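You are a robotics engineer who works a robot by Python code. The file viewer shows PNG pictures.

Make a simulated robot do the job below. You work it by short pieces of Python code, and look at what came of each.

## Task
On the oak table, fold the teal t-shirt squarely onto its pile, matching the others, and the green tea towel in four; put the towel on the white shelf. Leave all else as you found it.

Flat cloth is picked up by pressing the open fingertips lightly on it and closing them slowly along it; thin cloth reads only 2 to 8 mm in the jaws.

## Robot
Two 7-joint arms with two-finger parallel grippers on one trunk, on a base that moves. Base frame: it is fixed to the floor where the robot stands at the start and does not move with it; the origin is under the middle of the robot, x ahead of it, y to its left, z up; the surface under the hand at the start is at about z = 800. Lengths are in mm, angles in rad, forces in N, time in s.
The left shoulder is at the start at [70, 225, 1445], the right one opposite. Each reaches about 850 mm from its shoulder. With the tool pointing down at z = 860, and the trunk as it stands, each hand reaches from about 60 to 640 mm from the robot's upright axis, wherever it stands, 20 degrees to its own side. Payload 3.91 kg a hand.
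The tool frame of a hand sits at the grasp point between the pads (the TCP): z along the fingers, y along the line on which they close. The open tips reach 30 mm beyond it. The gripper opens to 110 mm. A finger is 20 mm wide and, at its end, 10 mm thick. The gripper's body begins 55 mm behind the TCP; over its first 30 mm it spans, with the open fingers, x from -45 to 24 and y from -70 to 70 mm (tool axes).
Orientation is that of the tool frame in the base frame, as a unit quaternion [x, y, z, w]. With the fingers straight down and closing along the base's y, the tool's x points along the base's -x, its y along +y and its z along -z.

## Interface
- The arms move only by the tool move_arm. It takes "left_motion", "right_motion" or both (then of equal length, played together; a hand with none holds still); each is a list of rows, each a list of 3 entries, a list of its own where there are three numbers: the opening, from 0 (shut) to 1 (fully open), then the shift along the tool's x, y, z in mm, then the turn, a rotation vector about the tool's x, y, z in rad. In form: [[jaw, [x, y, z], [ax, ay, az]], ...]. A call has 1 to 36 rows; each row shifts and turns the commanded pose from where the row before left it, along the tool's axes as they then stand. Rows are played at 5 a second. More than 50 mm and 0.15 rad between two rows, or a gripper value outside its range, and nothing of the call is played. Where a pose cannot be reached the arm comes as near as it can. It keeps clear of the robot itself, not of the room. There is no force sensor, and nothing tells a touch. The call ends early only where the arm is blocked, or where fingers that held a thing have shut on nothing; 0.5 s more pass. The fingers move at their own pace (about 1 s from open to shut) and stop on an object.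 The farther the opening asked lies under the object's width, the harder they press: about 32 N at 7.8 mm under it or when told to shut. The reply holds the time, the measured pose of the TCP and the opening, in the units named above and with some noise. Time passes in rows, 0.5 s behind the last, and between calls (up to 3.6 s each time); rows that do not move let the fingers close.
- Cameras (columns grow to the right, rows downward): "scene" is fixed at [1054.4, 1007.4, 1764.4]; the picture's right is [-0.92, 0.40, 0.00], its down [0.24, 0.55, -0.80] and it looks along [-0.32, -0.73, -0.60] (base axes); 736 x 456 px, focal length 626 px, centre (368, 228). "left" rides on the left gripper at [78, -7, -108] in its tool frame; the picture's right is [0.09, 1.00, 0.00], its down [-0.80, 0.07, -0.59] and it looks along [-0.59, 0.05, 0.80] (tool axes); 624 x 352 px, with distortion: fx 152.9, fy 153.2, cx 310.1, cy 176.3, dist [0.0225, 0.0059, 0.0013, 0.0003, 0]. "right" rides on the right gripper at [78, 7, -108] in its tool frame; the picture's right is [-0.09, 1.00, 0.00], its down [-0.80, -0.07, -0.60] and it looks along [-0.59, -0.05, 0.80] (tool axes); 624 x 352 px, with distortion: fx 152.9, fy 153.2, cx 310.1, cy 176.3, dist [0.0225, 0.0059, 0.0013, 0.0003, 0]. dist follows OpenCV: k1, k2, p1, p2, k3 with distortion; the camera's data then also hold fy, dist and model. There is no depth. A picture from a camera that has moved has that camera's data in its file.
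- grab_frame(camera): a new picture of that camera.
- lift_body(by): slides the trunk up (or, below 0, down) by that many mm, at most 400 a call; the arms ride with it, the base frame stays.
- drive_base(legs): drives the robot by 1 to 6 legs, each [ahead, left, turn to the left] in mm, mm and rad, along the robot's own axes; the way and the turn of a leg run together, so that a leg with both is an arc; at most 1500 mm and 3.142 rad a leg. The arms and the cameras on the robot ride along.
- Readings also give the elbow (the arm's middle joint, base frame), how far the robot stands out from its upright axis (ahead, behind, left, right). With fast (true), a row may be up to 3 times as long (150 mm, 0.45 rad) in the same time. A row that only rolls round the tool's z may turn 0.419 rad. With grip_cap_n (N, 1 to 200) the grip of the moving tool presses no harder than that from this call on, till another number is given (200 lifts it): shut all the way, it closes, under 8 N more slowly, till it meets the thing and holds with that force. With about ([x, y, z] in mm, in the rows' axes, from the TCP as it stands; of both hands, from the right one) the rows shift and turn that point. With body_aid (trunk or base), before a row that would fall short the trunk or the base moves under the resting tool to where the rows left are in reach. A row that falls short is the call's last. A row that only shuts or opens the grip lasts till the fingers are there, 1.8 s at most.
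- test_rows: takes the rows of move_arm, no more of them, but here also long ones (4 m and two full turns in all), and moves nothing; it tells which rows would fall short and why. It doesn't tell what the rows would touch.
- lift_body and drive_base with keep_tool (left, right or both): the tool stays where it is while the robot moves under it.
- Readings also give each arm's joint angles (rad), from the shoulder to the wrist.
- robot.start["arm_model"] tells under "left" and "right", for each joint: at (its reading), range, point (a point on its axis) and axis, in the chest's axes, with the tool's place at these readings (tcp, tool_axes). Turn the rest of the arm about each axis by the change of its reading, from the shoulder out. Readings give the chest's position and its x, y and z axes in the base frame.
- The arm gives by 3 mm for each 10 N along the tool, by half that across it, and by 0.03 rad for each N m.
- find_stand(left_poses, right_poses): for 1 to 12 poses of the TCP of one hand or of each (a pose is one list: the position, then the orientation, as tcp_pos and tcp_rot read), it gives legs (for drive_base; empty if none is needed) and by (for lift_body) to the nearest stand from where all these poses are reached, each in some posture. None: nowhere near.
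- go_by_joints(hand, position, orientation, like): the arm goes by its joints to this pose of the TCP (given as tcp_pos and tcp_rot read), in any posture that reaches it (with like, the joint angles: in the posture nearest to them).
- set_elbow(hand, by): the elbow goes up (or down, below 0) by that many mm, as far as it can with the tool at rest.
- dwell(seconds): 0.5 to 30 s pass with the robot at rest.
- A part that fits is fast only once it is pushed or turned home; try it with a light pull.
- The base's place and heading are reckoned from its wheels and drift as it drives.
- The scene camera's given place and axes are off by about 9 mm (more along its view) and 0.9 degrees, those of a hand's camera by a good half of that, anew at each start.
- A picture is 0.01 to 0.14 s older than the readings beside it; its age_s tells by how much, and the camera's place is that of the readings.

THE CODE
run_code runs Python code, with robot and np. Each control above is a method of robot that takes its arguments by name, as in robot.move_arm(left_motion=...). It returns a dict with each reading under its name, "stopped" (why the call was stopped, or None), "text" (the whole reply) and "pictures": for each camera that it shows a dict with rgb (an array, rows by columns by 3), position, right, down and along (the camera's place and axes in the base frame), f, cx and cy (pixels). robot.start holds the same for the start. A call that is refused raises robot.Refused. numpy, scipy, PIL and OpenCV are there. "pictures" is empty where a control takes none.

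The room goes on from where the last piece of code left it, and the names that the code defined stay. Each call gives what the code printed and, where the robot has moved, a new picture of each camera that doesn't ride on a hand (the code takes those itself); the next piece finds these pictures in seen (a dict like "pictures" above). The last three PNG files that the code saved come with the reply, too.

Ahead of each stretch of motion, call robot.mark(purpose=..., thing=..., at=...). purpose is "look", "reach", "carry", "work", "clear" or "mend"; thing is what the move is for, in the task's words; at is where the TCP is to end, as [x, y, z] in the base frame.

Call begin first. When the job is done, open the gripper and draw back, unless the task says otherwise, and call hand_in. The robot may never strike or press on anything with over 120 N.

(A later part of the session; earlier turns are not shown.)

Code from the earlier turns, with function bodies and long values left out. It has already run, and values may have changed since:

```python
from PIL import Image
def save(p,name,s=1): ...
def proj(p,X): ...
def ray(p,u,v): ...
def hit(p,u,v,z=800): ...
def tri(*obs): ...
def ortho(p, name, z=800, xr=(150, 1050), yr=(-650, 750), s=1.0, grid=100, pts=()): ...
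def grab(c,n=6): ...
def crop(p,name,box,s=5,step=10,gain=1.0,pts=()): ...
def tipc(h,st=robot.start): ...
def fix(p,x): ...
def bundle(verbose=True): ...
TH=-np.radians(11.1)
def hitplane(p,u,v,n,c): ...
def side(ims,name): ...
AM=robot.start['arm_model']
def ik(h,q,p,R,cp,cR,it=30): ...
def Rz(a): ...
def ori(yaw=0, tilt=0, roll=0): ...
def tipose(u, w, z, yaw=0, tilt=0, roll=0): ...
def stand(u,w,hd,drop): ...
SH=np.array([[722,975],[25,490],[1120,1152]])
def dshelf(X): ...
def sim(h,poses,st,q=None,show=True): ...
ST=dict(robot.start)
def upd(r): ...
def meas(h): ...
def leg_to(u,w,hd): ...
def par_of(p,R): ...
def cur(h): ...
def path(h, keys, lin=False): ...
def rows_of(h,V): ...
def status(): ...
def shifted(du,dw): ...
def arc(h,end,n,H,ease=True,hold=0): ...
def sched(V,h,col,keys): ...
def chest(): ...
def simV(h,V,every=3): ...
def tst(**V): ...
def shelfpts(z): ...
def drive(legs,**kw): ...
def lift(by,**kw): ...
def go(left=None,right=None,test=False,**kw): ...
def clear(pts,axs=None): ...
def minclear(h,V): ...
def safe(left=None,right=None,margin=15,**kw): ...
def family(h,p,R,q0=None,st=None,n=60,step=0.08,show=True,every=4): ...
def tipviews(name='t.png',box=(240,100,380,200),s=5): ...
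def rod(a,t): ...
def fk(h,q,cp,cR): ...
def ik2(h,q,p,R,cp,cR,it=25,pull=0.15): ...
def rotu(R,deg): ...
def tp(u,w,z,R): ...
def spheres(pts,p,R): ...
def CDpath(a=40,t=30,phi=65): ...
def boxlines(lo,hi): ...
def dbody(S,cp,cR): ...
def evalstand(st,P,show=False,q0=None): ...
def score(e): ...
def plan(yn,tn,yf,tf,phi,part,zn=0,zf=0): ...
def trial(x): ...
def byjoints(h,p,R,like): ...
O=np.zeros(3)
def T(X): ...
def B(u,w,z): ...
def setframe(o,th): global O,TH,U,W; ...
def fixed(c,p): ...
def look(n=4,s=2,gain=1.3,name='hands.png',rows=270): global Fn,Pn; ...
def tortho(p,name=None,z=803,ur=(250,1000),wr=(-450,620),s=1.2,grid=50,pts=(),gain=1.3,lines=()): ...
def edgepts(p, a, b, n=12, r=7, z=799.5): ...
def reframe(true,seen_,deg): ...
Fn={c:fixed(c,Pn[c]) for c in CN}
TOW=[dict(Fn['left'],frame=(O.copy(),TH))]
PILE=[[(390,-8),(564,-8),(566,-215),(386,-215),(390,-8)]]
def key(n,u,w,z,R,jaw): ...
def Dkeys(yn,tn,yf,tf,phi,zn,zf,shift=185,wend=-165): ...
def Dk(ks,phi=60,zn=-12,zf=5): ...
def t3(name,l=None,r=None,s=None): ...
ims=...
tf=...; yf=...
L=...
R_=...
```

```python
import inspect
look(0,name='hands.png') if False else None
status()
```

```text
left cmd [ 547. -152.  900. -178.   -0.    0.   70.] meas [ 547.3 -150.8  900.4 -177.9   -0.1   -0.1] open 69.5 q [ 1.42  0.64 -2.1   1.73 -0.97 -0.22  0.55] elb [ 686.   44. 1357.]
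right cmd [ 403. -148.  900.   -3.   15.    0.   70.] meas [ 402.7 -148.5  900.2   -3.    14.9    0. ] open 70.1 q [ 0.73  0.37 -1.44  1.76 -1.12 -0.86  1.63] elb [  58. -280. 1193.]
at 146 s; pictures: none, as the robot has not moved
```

```python
look(4)
Image.fromarray(Pn['scene']['rgb'].astype(np.uint8)).resize((1472,912),Image.BICUBIC).save('scene.png')
print(len(TOW),[ (T(p['position']).round(0)) for p in TOW])
print(SH)
```

```text
6 [array([ 551.,   72., 1085.]), array([551., -63., 920.]), array([561., -54., 959.]), array([ 562.,   16., 1036.]), array([ 562., -155., 1039.]), array([ 563., -177., 1057.])]
[[ 722  975]
 [  25  490]
 [1120 1152]]
at 146 s; pictures: hands.png, scene.png
```

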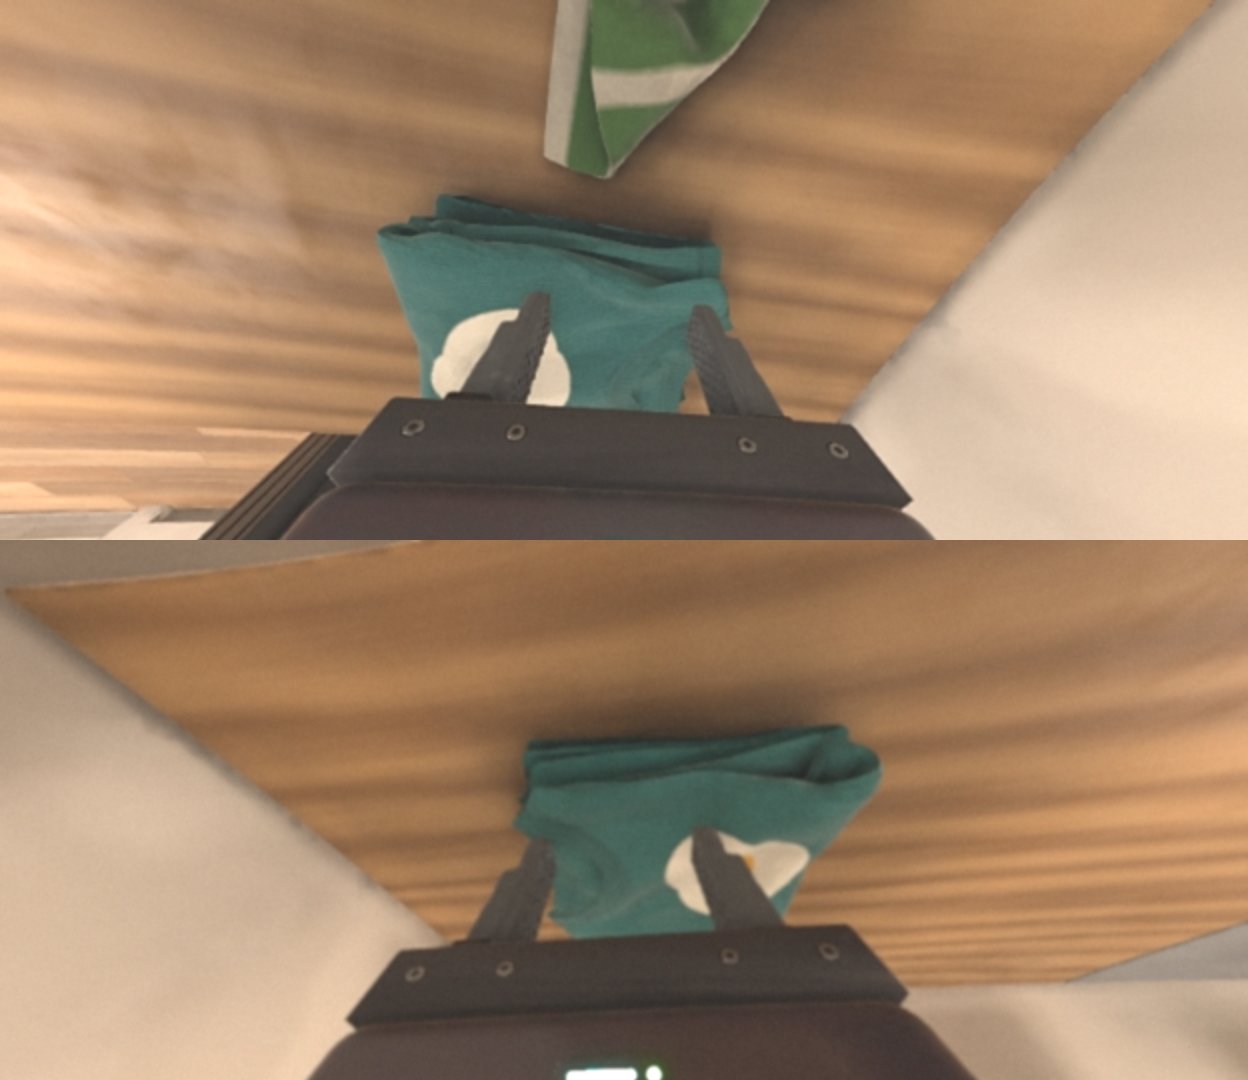

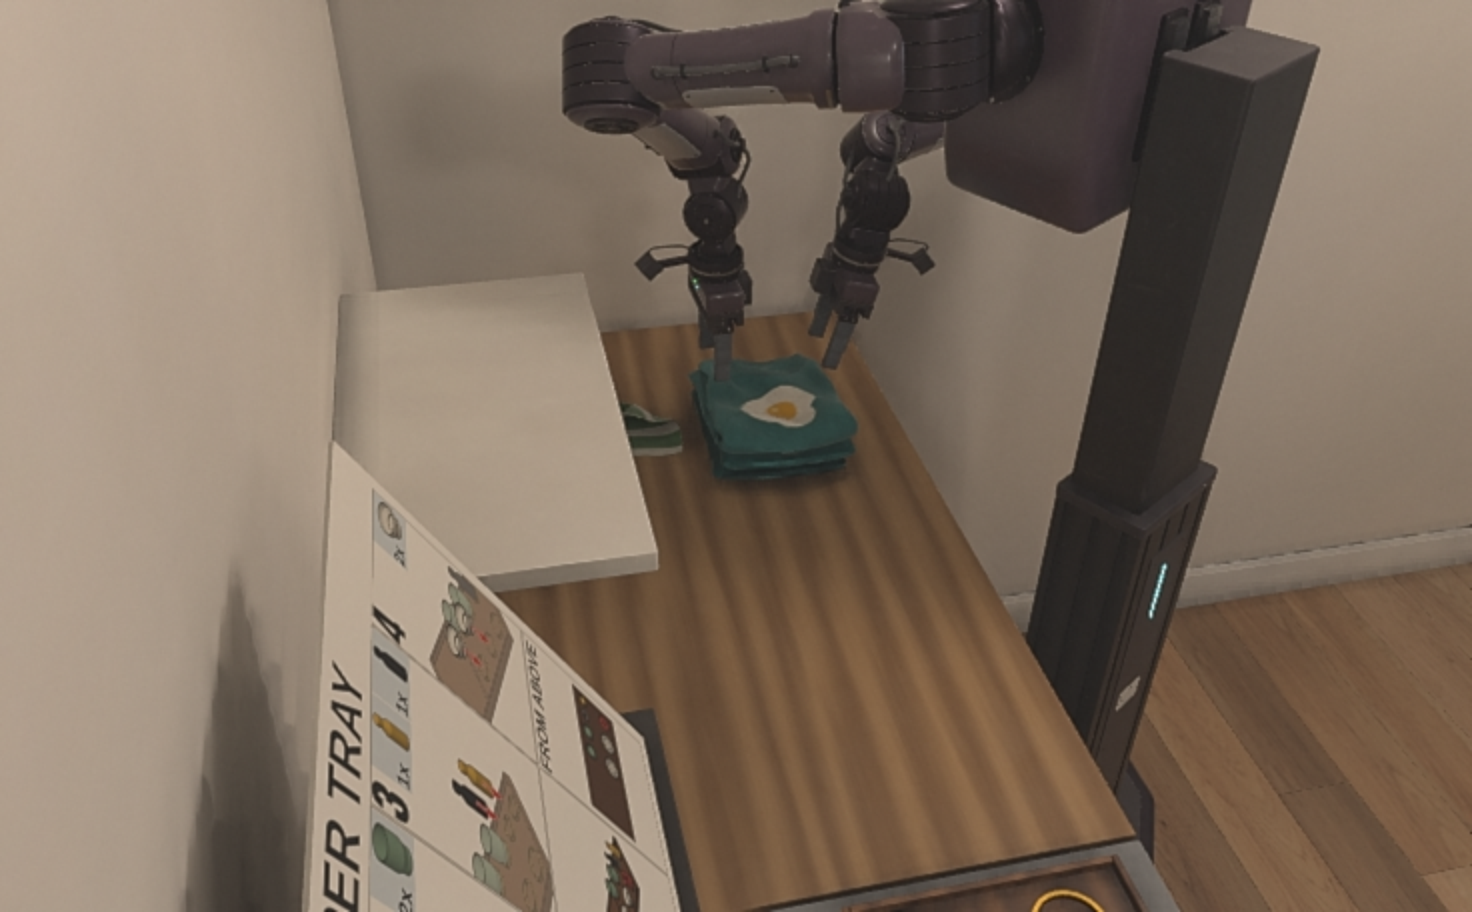

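```python
crop(Pn['scene'],'a.png',(300,150,450,260),s=8,step=0,gain=1.5)
ims=[]
for i in [0,3,4,5]:
    p=TOW[i]; ims.append(Image.fromarray(np.clip(p['rgb']*1.4,0,255).astype(np.uint8)).resize((624,352)))
o=Image.new('RGB',(1248,704))
for k,im in enumerate(ims): o.paste(im,((k%2)*624,(k//2)*352))
o.save('b.png')
ims=[tortho(TOW[i],None,z=815,ur=(550,950),wr=(-420,-20),s=1.6,gain=1.5) for i in (0,5)]
side(ims,'c.png')
```

```text
at 146 s; pictures: a.png, b.png, c.png
```

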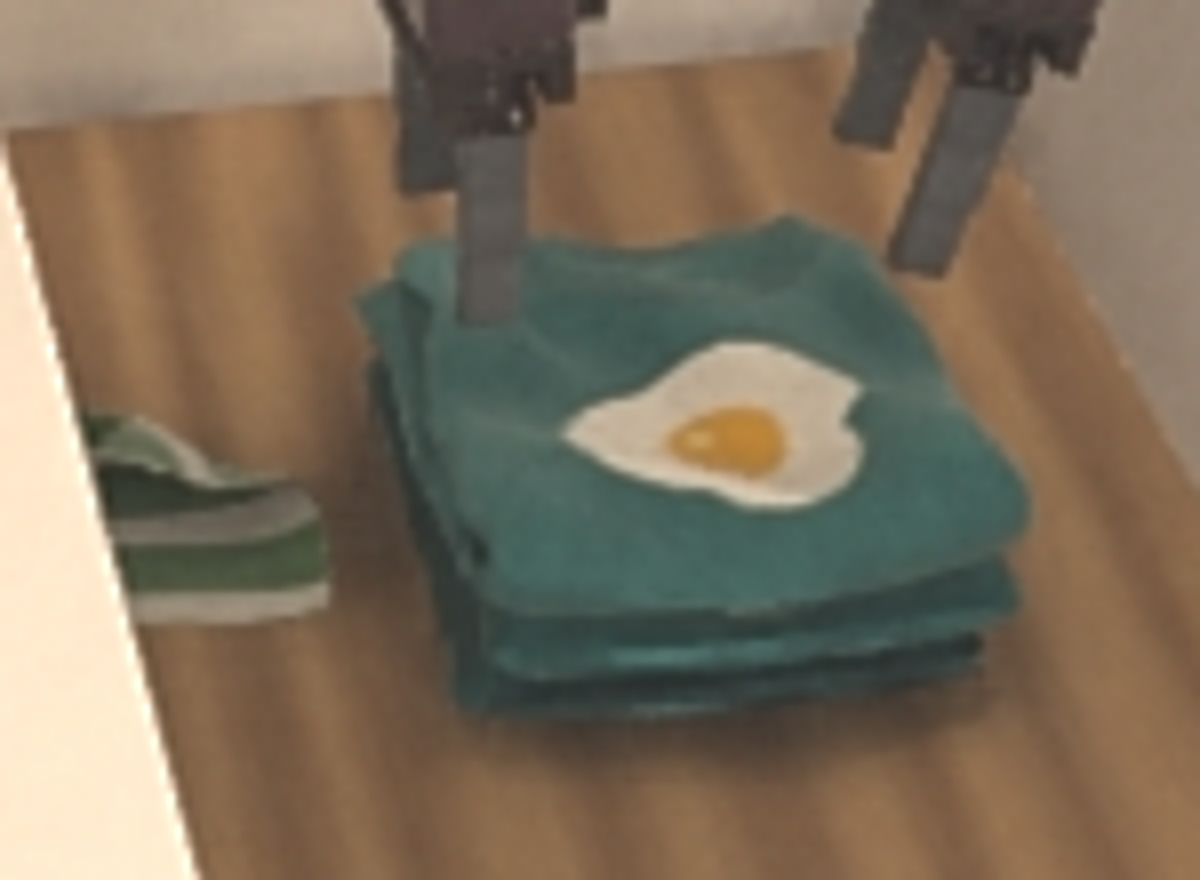

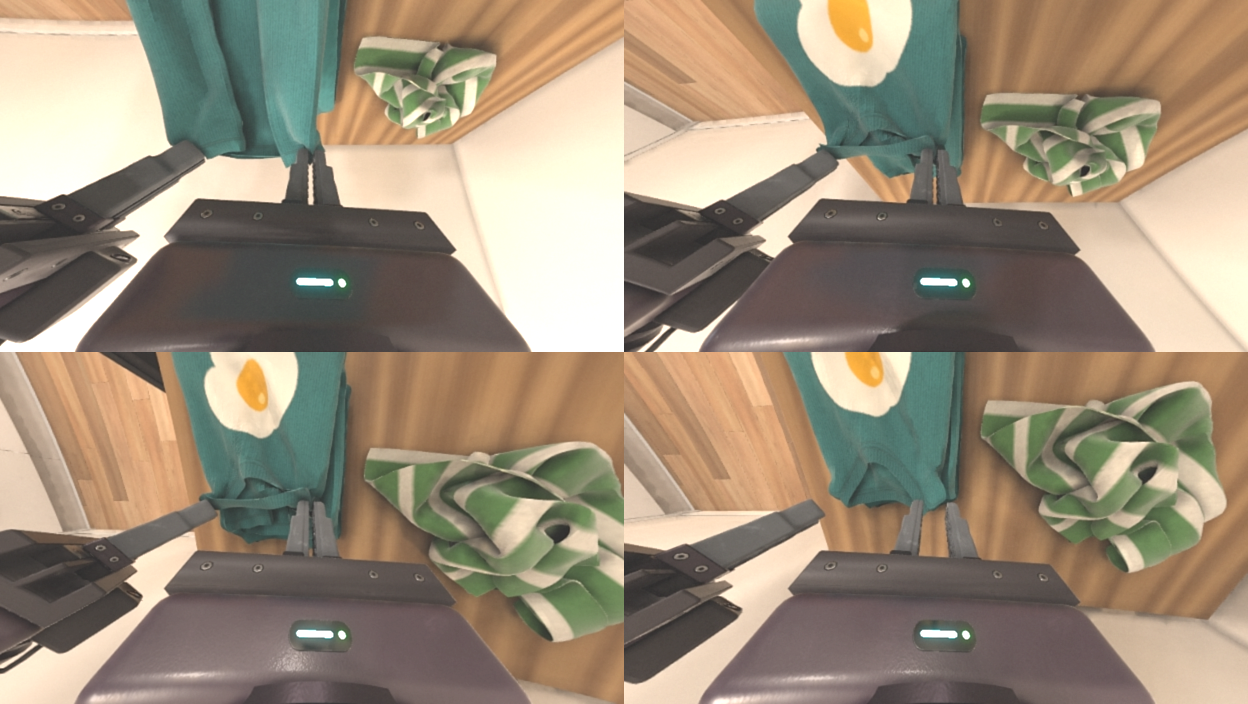

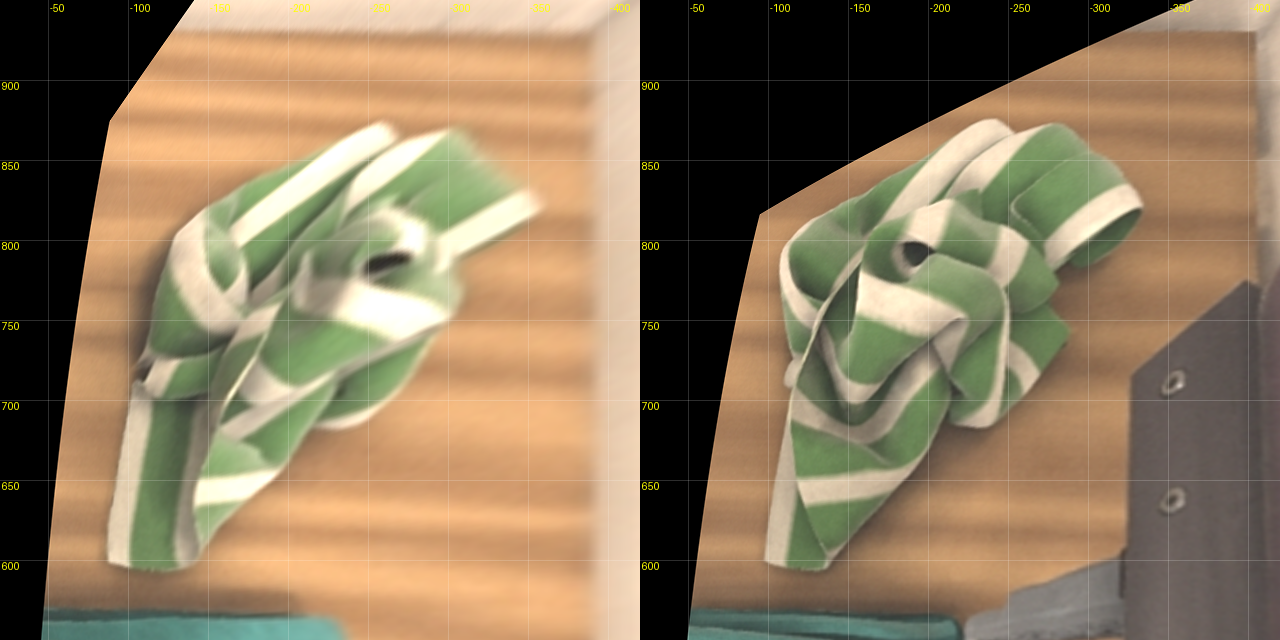

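```python
crop(TOW[5],'a.png',(345,15,615,235),s=5,step=10,gain=1.4)
crop(TOW[4],'b.png',(354,75,624,300),s=5,step=10,gain=1.4)
crop(TOW[3],'c.png',(345,80,550,205),s=6,step=10,gain=1.3)
```

```text
at 146 s; pictures: a.png, b.png, c.png
```

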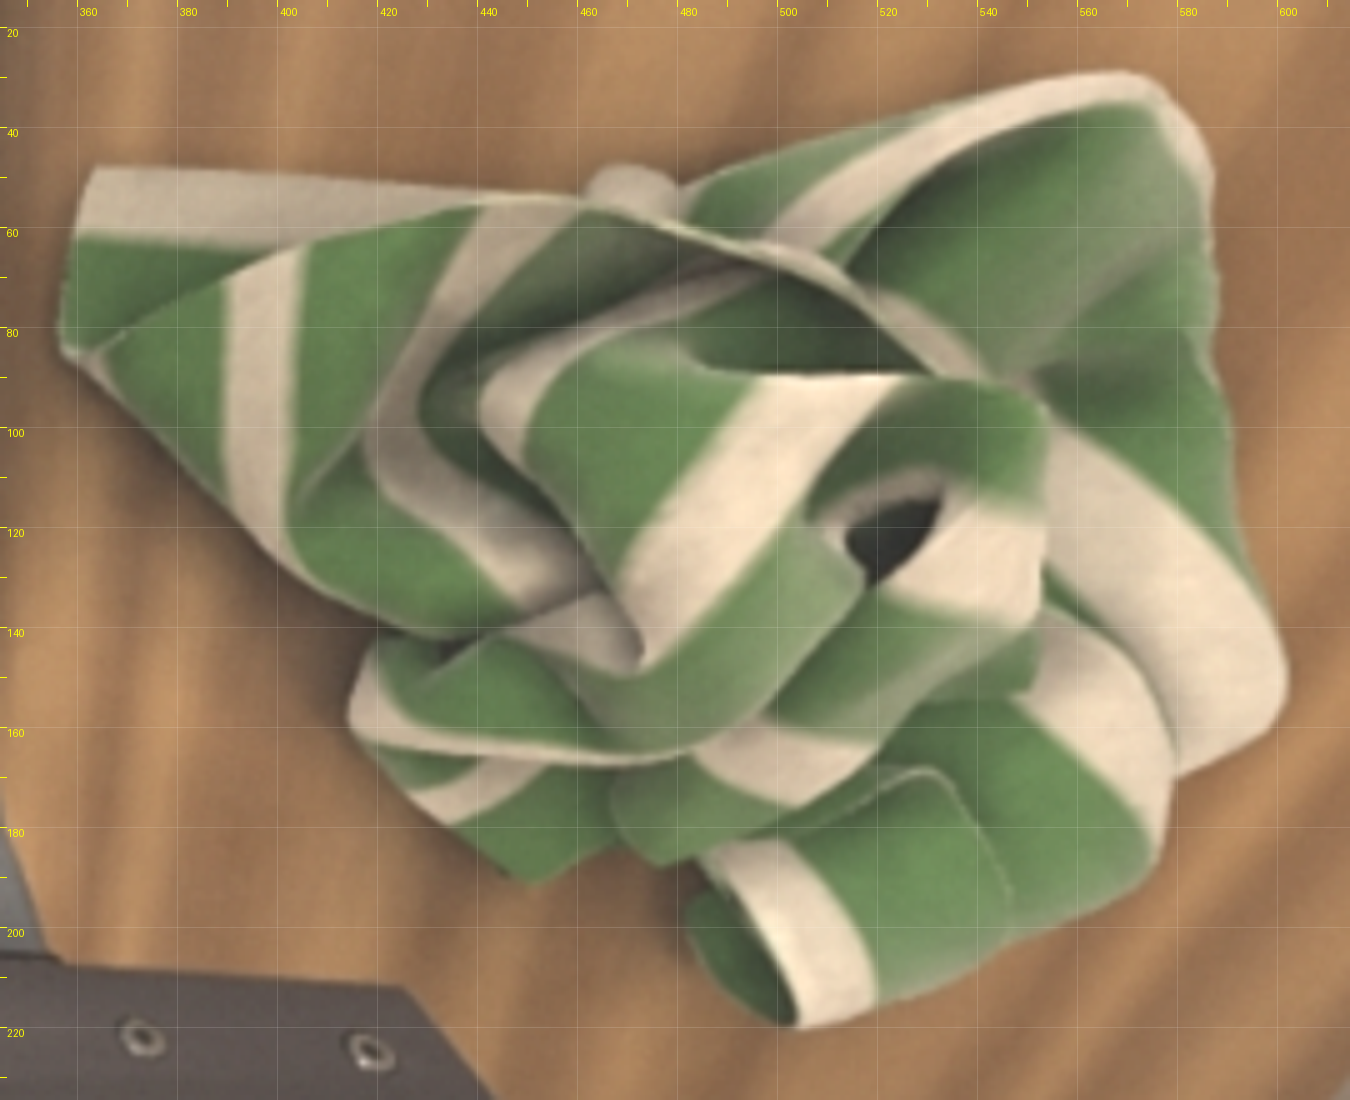

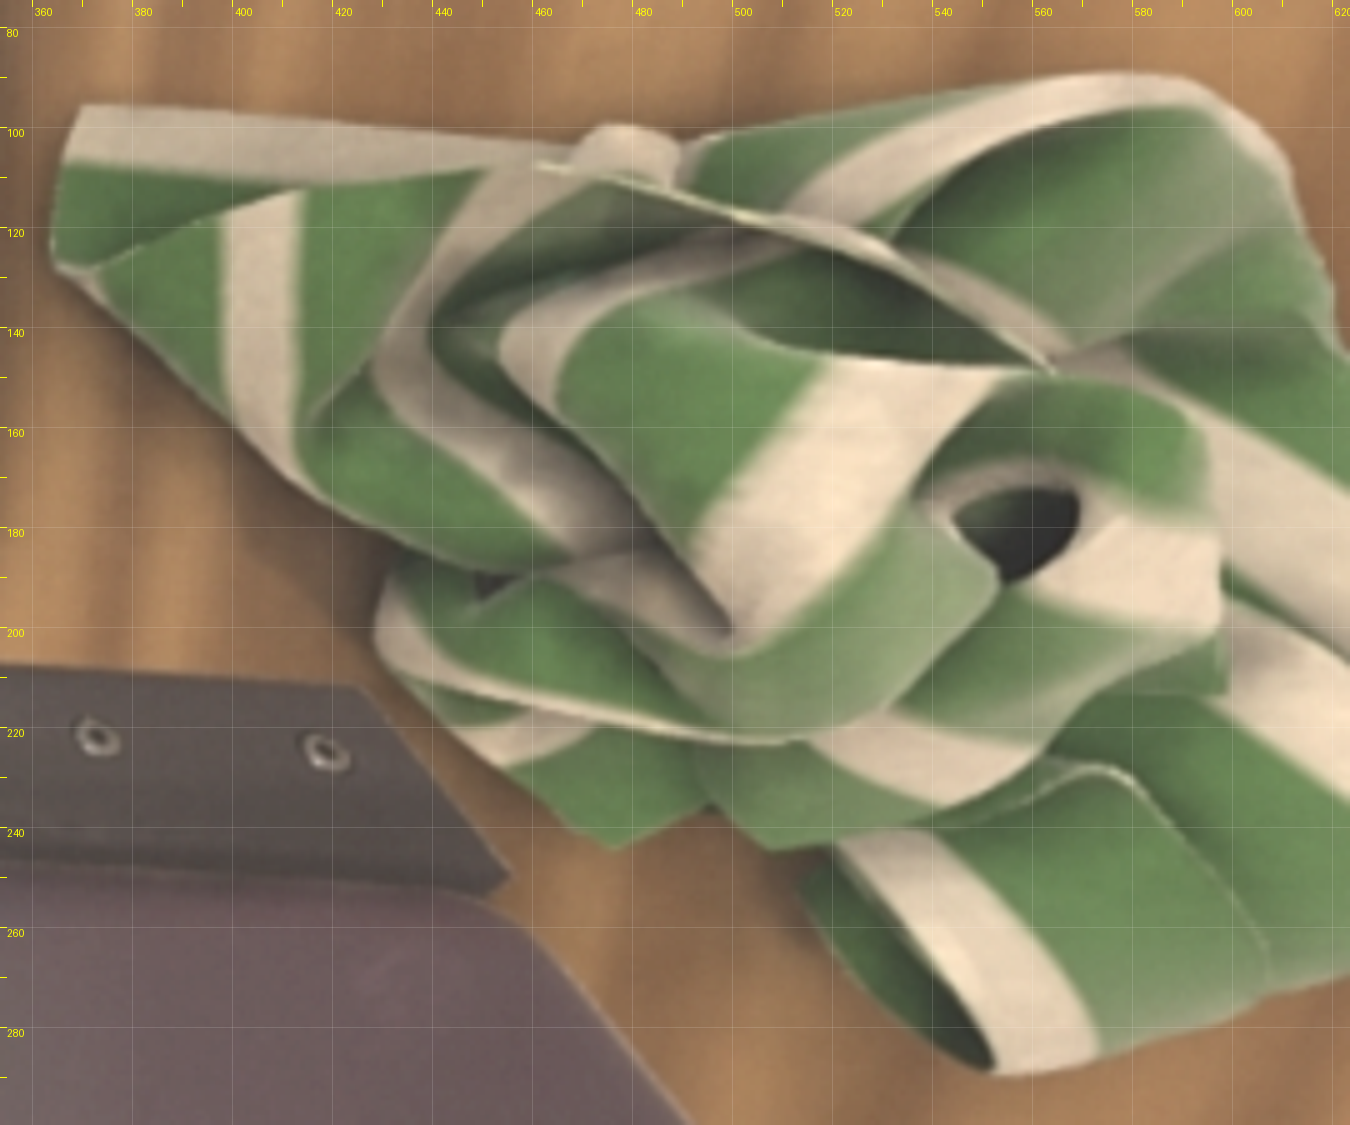

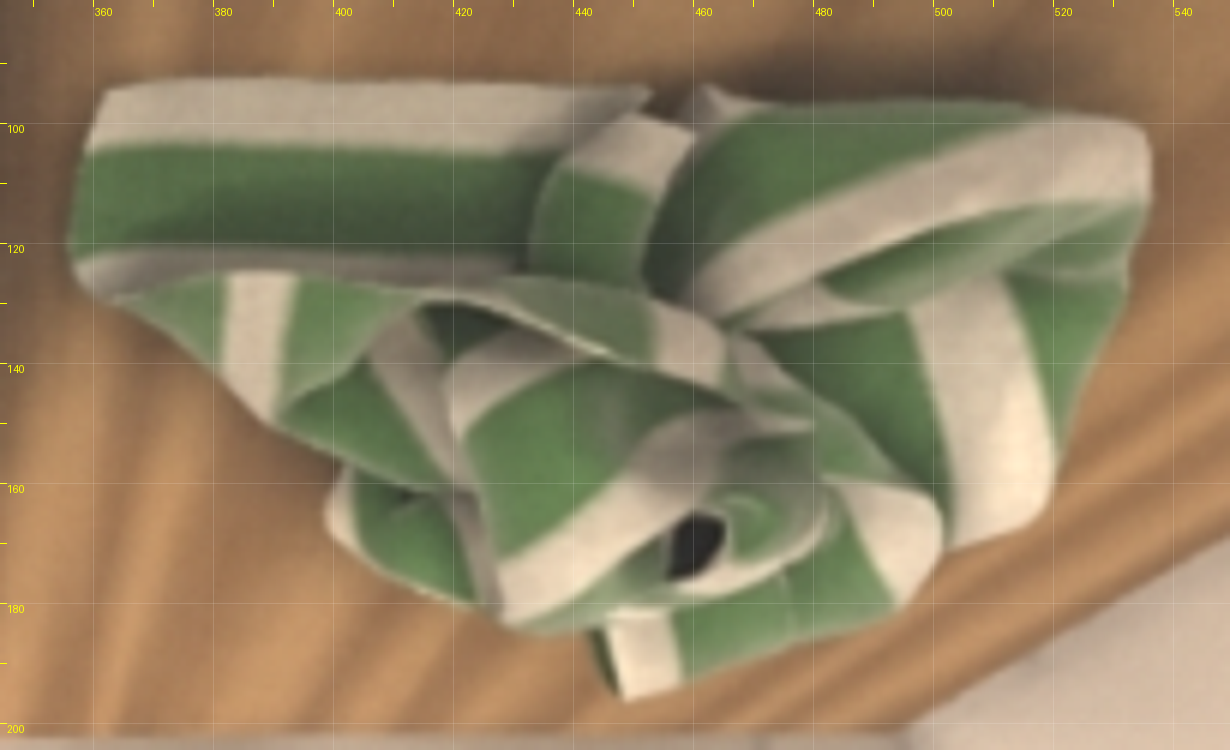

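```python
crop(Pn['right'],'a.png',(245,75,455,205),s=6,step=10,gain=2.0)
crop(Pn['left'],'b.png',(175,0,395,205),s=5,step=10,gain=1.7)
print(AM['left']['range'],AM['right']['range'])
print(ST['robot x, y, heading'],ST['chest position'])
```

```text
[[-1.15192, 2.96706], [-0.40143, 2.56563], [-2.56563, 2.56563], [0.03491, 2.51327], [-1.46608, 1.46608], [-2.00713, 2.00713], [-3.00197, 3.00197]] [[-1.15192, 2.96706], [-0.40143, 2.56563], [-2.56563, 2.56563], [0.03491, 2.51327], [-1.46608, 1.46608], [-2.00713, 2.00713], [-3.00197, 3.00197]]
[209.6, 66.3, -1.182] [213.0, 64.4, 1405.3]
at 146 s; pictures: a.png, b.png
```

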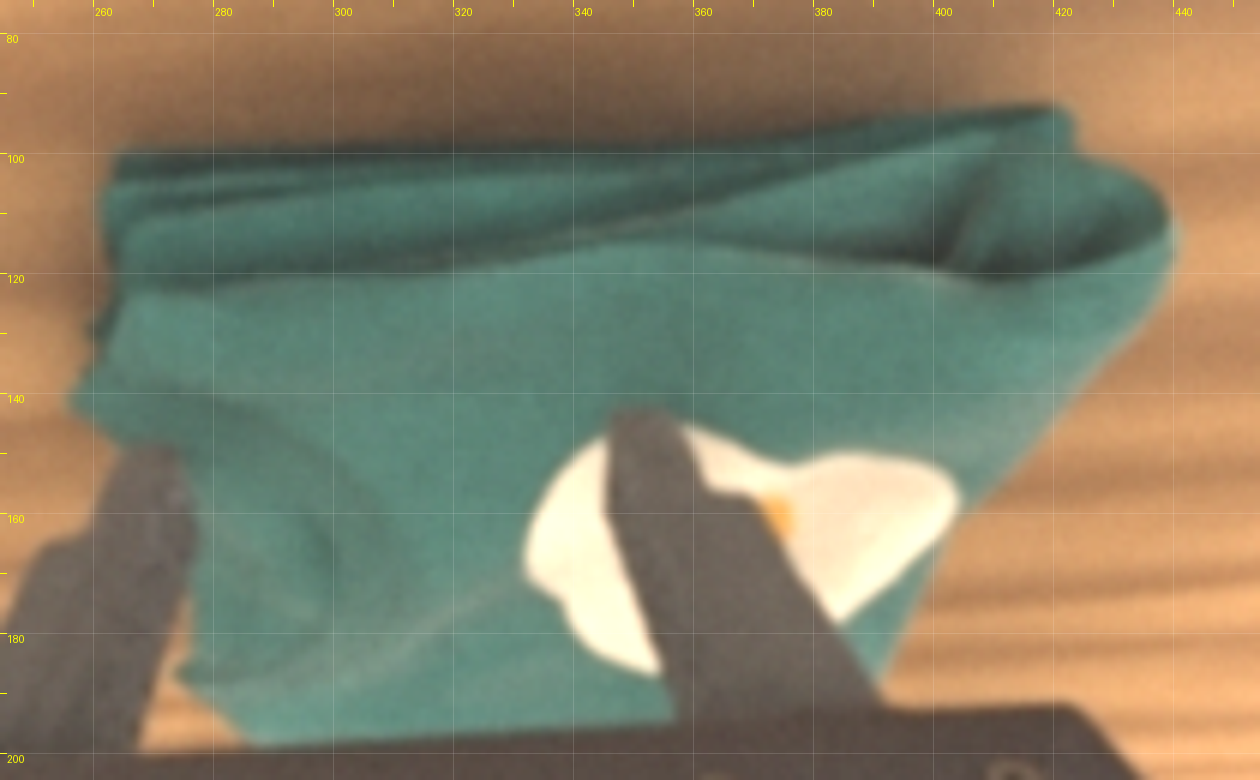

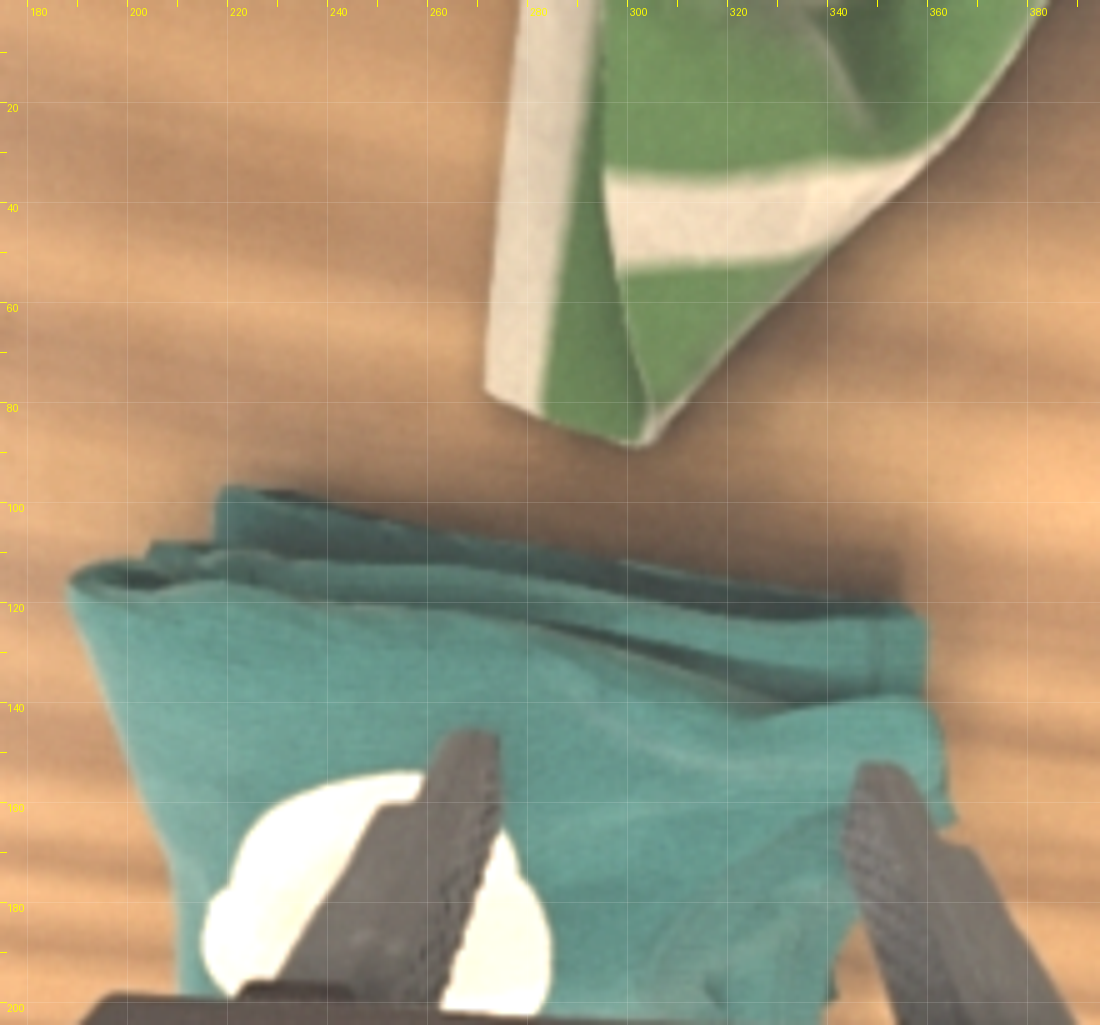

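```python
X,e=tri((Fn['left'],271.3,78),(TOW[5],363.5,47.8),(TOW[4],370,95.3),(TOW[3],362.3,94.3),(Fn['scene'],300+329/8-.5,150+607/8-.5)); print(T(X).round(1),e)
for p,q in ((Fn['left'],(271.3,78)),(Fn['left'],(278.5,0)),(Fn['left'],(282.5,82.5)),(Fn['left'],(302,89)),(TOW[5],(363.5,47.8))): print(T(hit(p,*q,802)).round(1))
t3('loop near',r=(440,113),s=(428.3,211))
t3('loop far',l=(188,115),s=(300+490/8-.5,150+600/8-.5))
L=path('left',[(3,543,-75,897,-178,0,0,45),(5,540,-60,875,-178,0,0,42),(8,540,-60,847,-178,0,0,42),(10,540,-60,846,-178,0,0,42),(13,542,-62,900,-178,0,0,42)])
R_=path('right',[(3,407,-75,897,-3,15,0,45),(5,410,-60,878,-3,15,0,42),(8,410,-60,847,-3,15,0,42),(10,410,-60,846,-3,15,0,42),(13,408,-62,900,-3,15,0,42)])
print(tst(left=L,right=R_),minclear('left',L),minclear('right',R_))
```

```text
[601.1 -93.5 805.2] [array([0.2, 0.9]), array([-0.2, -0.4]), array([-0.2, -0.3]), array([-0. ,  0.6]), array([-0.6,  0.2])]
[601.7 -92.6 802. ]
[ 668.3 -102.1  802. ]
[ 598.7 -107.   802. ]
[ 594.7 -133.1  802. ]
[601.9 -92.9 802. ]
loop near [391.1 -16.7 876.1] [[0.8, -0.9], [-0.4, -0.2]]
loop far [562.2 -14.4 860.9] [[-0.3, -1.6], [0.6, -0.3]]
every row is in reach [ 67. 239.] [316.  97.]
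at 146 s; pictures: scene
```

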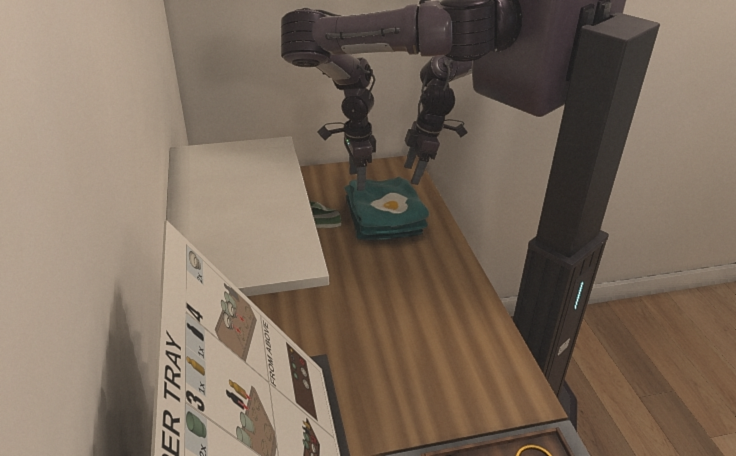

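```python
robot.mark(purpose='work',thing='teal t-shirt',at=B(540,-58,877).tolist())
L=path('left',[(3,542,-68,908,-178,0,0,42),(5,540,-58,880,-178,0,0,40),(8,540,-58,846,-178,0,0,40),(10,540,-58,845,-178,0,0,40),(13,542,-60,905,-178,0,0,40)])
R_=path('right',[(3,408,-68,912,-3,15,0,42),(5,412,-58,884,-3,15,0,40),(8,412,-58,846,-3,15,0,40),(10,412,-58,845,-3,15,0,40),(13,408,-60,908,-3,15,0,40)])
safe(L,R_)
look(4)
crop(Pn['scene'],'a.png',(300,150,450,260),s=8,step=0,gain=1.5)
```

```text
every row is in reach {'left': array([ 66., 244.]), 'right': array([313.,  99.])}
left 13 rows, max step 39.0 mm 0.000 rad
right 13 rows, max step 37.6 mm 0.000 rad
left cmd [ 542.  -60.  905. -178.   -0.    0.   40.] meas [ 542.7  -58.6  905.2 -178.    -0.    -0.1] open 39.2 q [ 1.35  0.9  -2.1   2.   -0.96 -0.4   0.49] elb [ 709.  122. 1353.]
right cmd [408. -60. 908.  -3.  15.   0.  40.] meas [407.6 -59.3 908.   -2.9  15.    0.2] open 39.1 q [ 0.64  0.2  -1.49  1.78 -1.22 -1.04  1.82] elb [  92. -241. 1167.]
at 149 s; pictures: scene, hands.png, a.png
```

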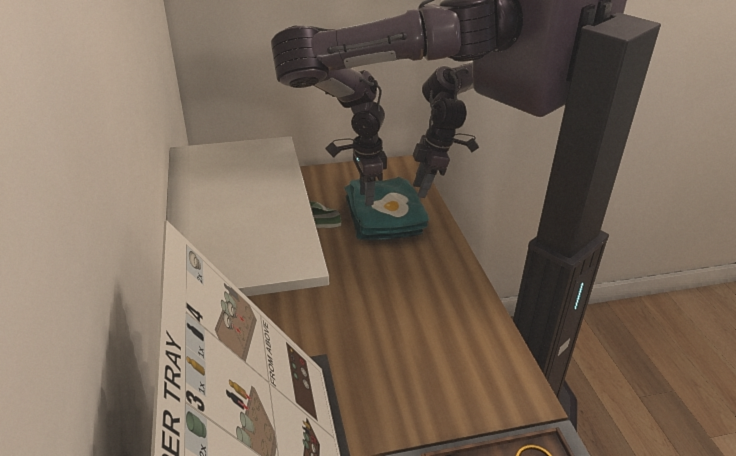

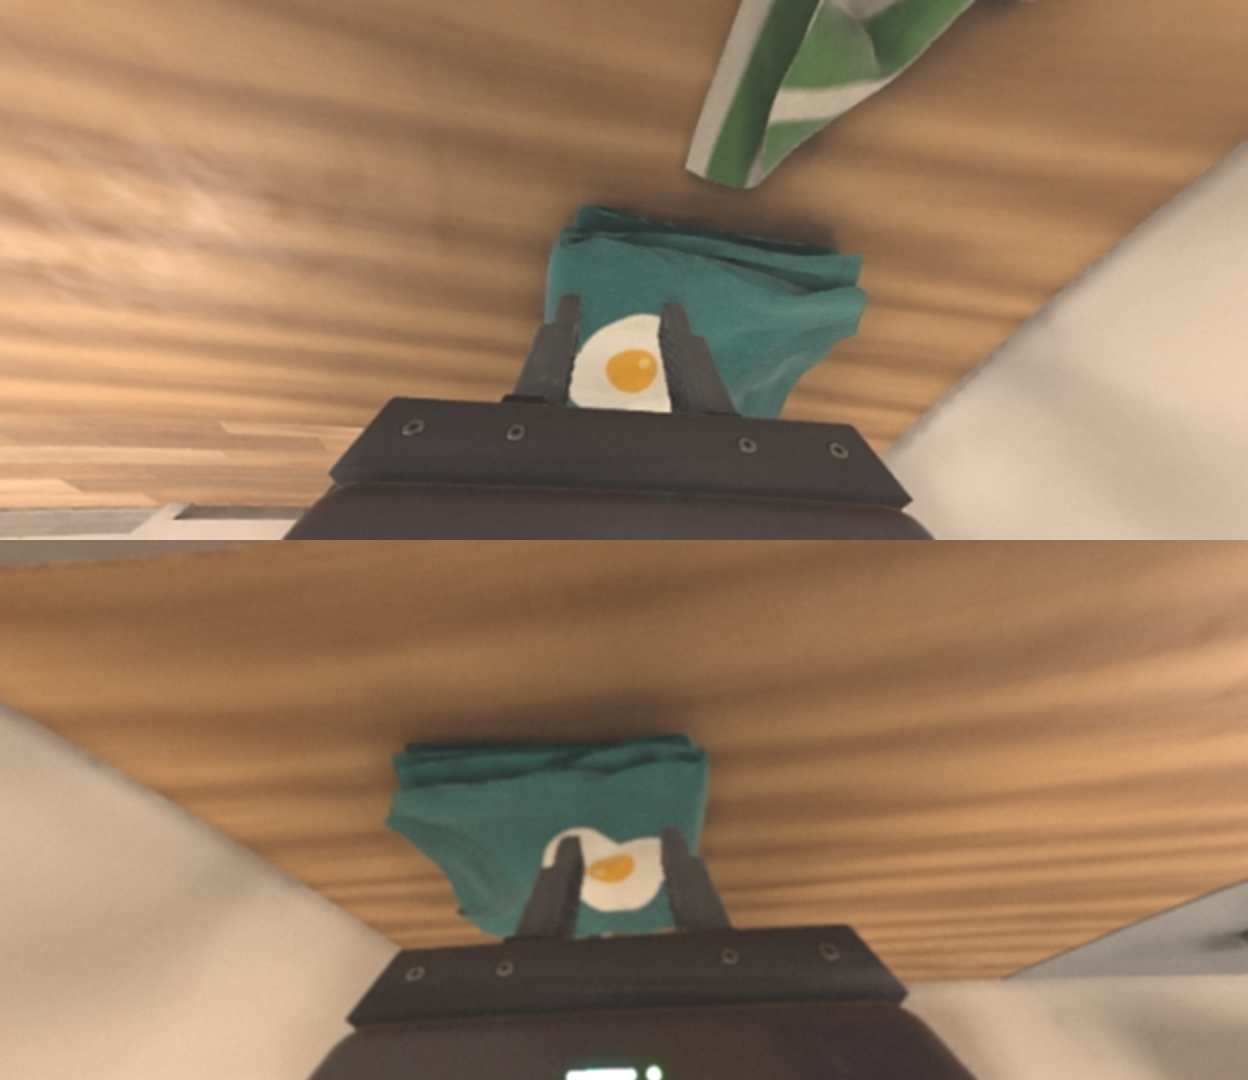

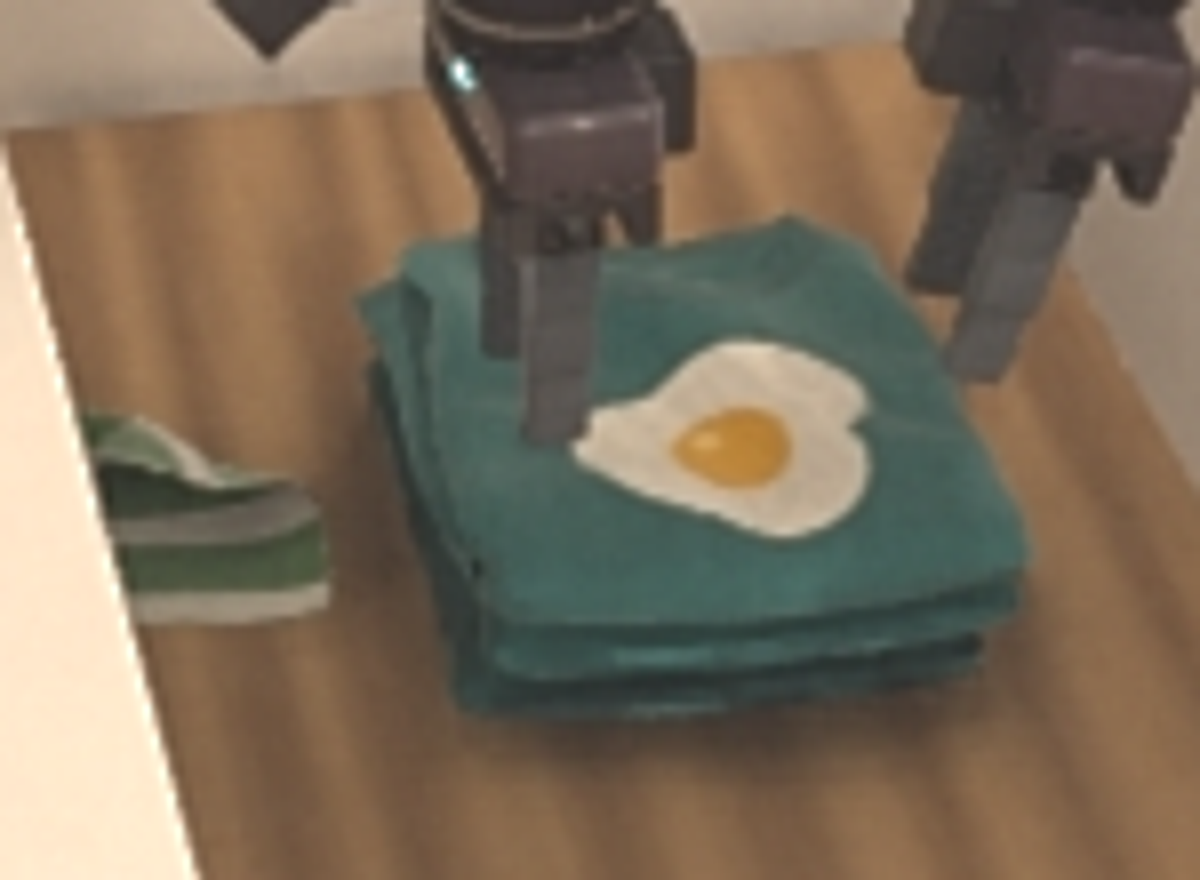

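```python
L=path('left',[(3,598,-90,885,-183,0,0,30),(6,609,-100,825,-186,0,0,28),(9,609,-100,800.5,-186,0,0,28)])
print(tst(left=L),minclear('left',L)); simV('left',L,2)
L2=path('left',[(3,598,-90,885,-183,0,0,30),(6,609,-100,825,-186,0,0,28),(9,609,-100,800.5,-186,0,0,28),(12,620,-110,880,-186,0,0,0),(18,650,-120,1100,-200,-30,0,0),(26,690,-170,1380,-225,-70,0,0)])
print(tst(left=L2),minclear('left',L2)); simV('left',L2,2)
```

```text
every row is in reach [ 36. 263.]
2 [ 587.  -83.  895. -182.    0.    0.] q [ 1.37  0.89 -2.1   1.84 -0.93 -0.29  0.3 ] err 0 0.00 elb [ 710.  117. 1355.] wr [ 587.  -83. 1115.] shelf 75 wall 277
4 [ 604.  -95.  868. -184.    0.    0.] q [ 1.33  0.83 -2.11  1.7  -0.87 -0.25  0.2 ] err 0 0.00 elb [ 705.  103. 1344.] wr [ 604.  -95. 1088.] shelf 60 wall 267
6 [ 609. -100.  825. -186.    0.    0.] q [ 1.24  0.75 -2.14  1.55 -0.78 -0.22  0.12] err 0 0.00 elb [ 694.   85. 1321.] wr [ 609. -100. 1045.] shelf 43 wall 263
8 [ 609. -100.  805. -186.    0.    0.] q [ 1.2   0.72 -2.14  1.48 -0.73 -0.21  0.1 ] err 0 0.00 elb [ 688.   79. 1310.] wr [ 609. -100. 1025.] shelf 38 wall 264
9 [ 609. -100.  800. -186.    0.    0.] q [ 1.19  0.71 -2.14  1.47 -0.73 -0.21  0.1 ] err 0 0.00 elb [ 687.   77. 1307.] wr [ 609. -100. 1021.] shelf 36 wall 264
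left hand would fall short: row 24 (row 24: joint 4, 5 at its end (1 is at the shoulder); short by 11.0 mm and 0.035 rad; another posture of the arm reaches the last pose; with body_aid the robot looks for a place from which the rows are in reach) [ 36. 250.]
2 [ 587.  -83.  895. -182.    0.    0.] q [ 1.37  0.89 -2.1   1.84 -0.93 -0.29  0.3 ] err 0 0.00 elb [ 710.  117. 1355.] wr [ 587.  -83. 1115.] shelf 75 wall 277
4 [ 604.  -95.  868. -184.    0.    0.] q [ 1.33  0.83 -2.11  1.7  -0.87 -0.25  0.2 ] err 0 0.00 elb [ 705.  103. 1344.] wr [ 604.  -95. 1088.] shelf 60 wall 267
6 [ 609. -100.  825. -186.    0.    0.] q [ 1.24  0.75 -2.14  1.55 -0.78 -0.22  0.12] err 0 0.00 elb [ 694.   85. 1321.] wr [ 609. -100. 1045.] shelf 43 wall 263
8 [ 609. -100.  804. -186.    0.    0.] q [ 1.2   0.71 -2.14  1.48 -0.73 -0.21  0.1 ] err 0 0.00 elb [ 688.   78. 1309.] wr [ 609. -100. 1024.] shelf 37 wall 264
10 [ 611. -102.  814. -186.    0.    0.] q [ 1.22  0.73 -2.14  1.5  -0.75 -0.21  0.11] err 0 0.00 elb [ 691.   80. 1315.] wr [ 611. -102. 1034.] shelf 40 wall 262
12 [ 620. -110.  880. -186.    0.    0.] q [ 1.37  0.82 -2.11  1.66 -0.9  -0.2   0.15] err 0 0.00 elb [ 705.   98. 1352.] wr [ 620. -110. 1100.] shelf 68 wall 253
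14 [ 629. -114.  948. -188.   -6.    0.] q [ 1.52  0.89 -2.08  1.85 -1.07 -0.27  0.22] err 0 0.00 elb [ 712.  112. 1386.] wr [ 608. -110. 1168.] shelf 113 wall 250
16 [ 640. -116. 1025. -194.  -18.    0.] q [ 1.69  0.9  -2.06  2.06 -1.29 -0.41  0.35] err 0 0.00 elb [ 713.  115. 1420.] wr [ 574. -100. 1237.] shelf 132 wall 256
18 [ 650. -120. 1100. -200.  -30.    0.] q [ 1.93  0.86 -2.12  2.25 -1.45 -0.46  0.48] err 0 0.00 elb [ 706.  111. 1468.] wr [ 547.  -82. 1295.] shelf 158 wall 273
20 [ 660. -127. 1171. -206.  -40.    0.] q [ 2.25  0.78 -2.27  2.39 -1.45 -0.43  0.53] err 0 0.00 elb [ 684.  117. 1536.] wr [ 532.  -66. 1346.] shelf 189 wall 285
22 [ 670. -139. 1242. -212.  -50.    0.] q [ 2.49  0.78 -2.32  2.48 -1.45 -0.43  0.46] err 0 0.00 elb [ 664.  147. 1576.] wr [ 526.  -50. 1391.] shelf 221 wall 294
24 [ 680. -153. 1311. -218.  -60.    0.] q [ 2.66  0.89 -2.29  2.49 -1.45 -0.5   0.27] err 7 0.02 elb [ 663.  195. 1577.] wr [ 534.  -40. 1433.] shelf 255 wall 298
26 [ 690. -170. 1380. -225.  -70.    0.] q [ 2.66  1.13 -2.13  2.49 -1.43 -0.61 -0.07] err 4 0.01 elb [ 682.  241. 1528.] wr [ 546.  -25. 1467.] shelf 283 wall 305
at 149 s; pictures: scene
```

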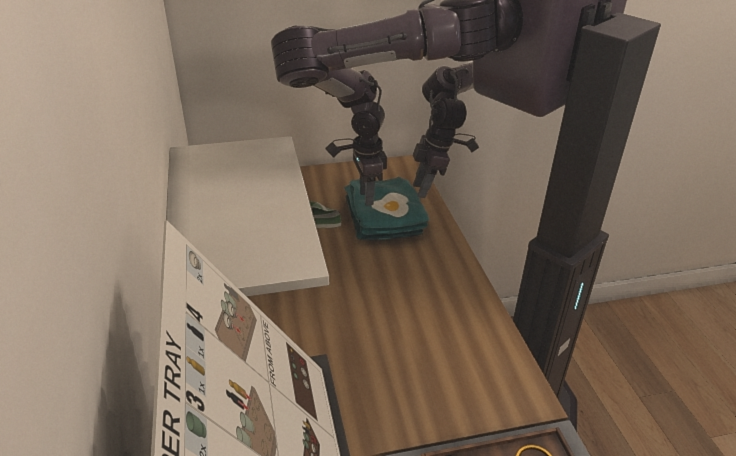

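```python
robot.mark(purpose='reach',thing='green tea towel',at=B(609,-100,830).tolist())
L=path('left',[(3,600,-90,885,-183,0,0,30),(6,609,-100,818,-186,0,0,28)])
safe(L)
look(4,name=None)
crop(Pn['left'],'a.png',(220,20,400,200),s=6,step=10,gain=1.7)
print(minclear('left',path('left',[(3,609,-100,800.5,-186,0,0,28)])))
```

```text
every row is in reach {'left': array([ 41., 263.])}
left 6 rows, max step 29.1 mm 0.033 rad
left cmd [ 609. -100.  818.  174.   -0.    0.   28.] meas [ 608.8 -100.8  818.2  174.     0.1   -0.1] open 29.2 q [ 1.23  0.75 -2.14  1.54 -0.76 -0.23  0.12] elb [ 692.   85. 1318.]
right cmd [408. -60. 908.  -3.  15.   0.  40.] meas [408.2 -59.7 908.2  -2.9  15.    0.2] open 39.1 q [ 0.63  0.2  -1.49  1.78 -1.23 -1.04  1.83] elb [  93. -241. 1166.]
[ 36. 264.]
at 151 s; pictures: scene, a.png
```

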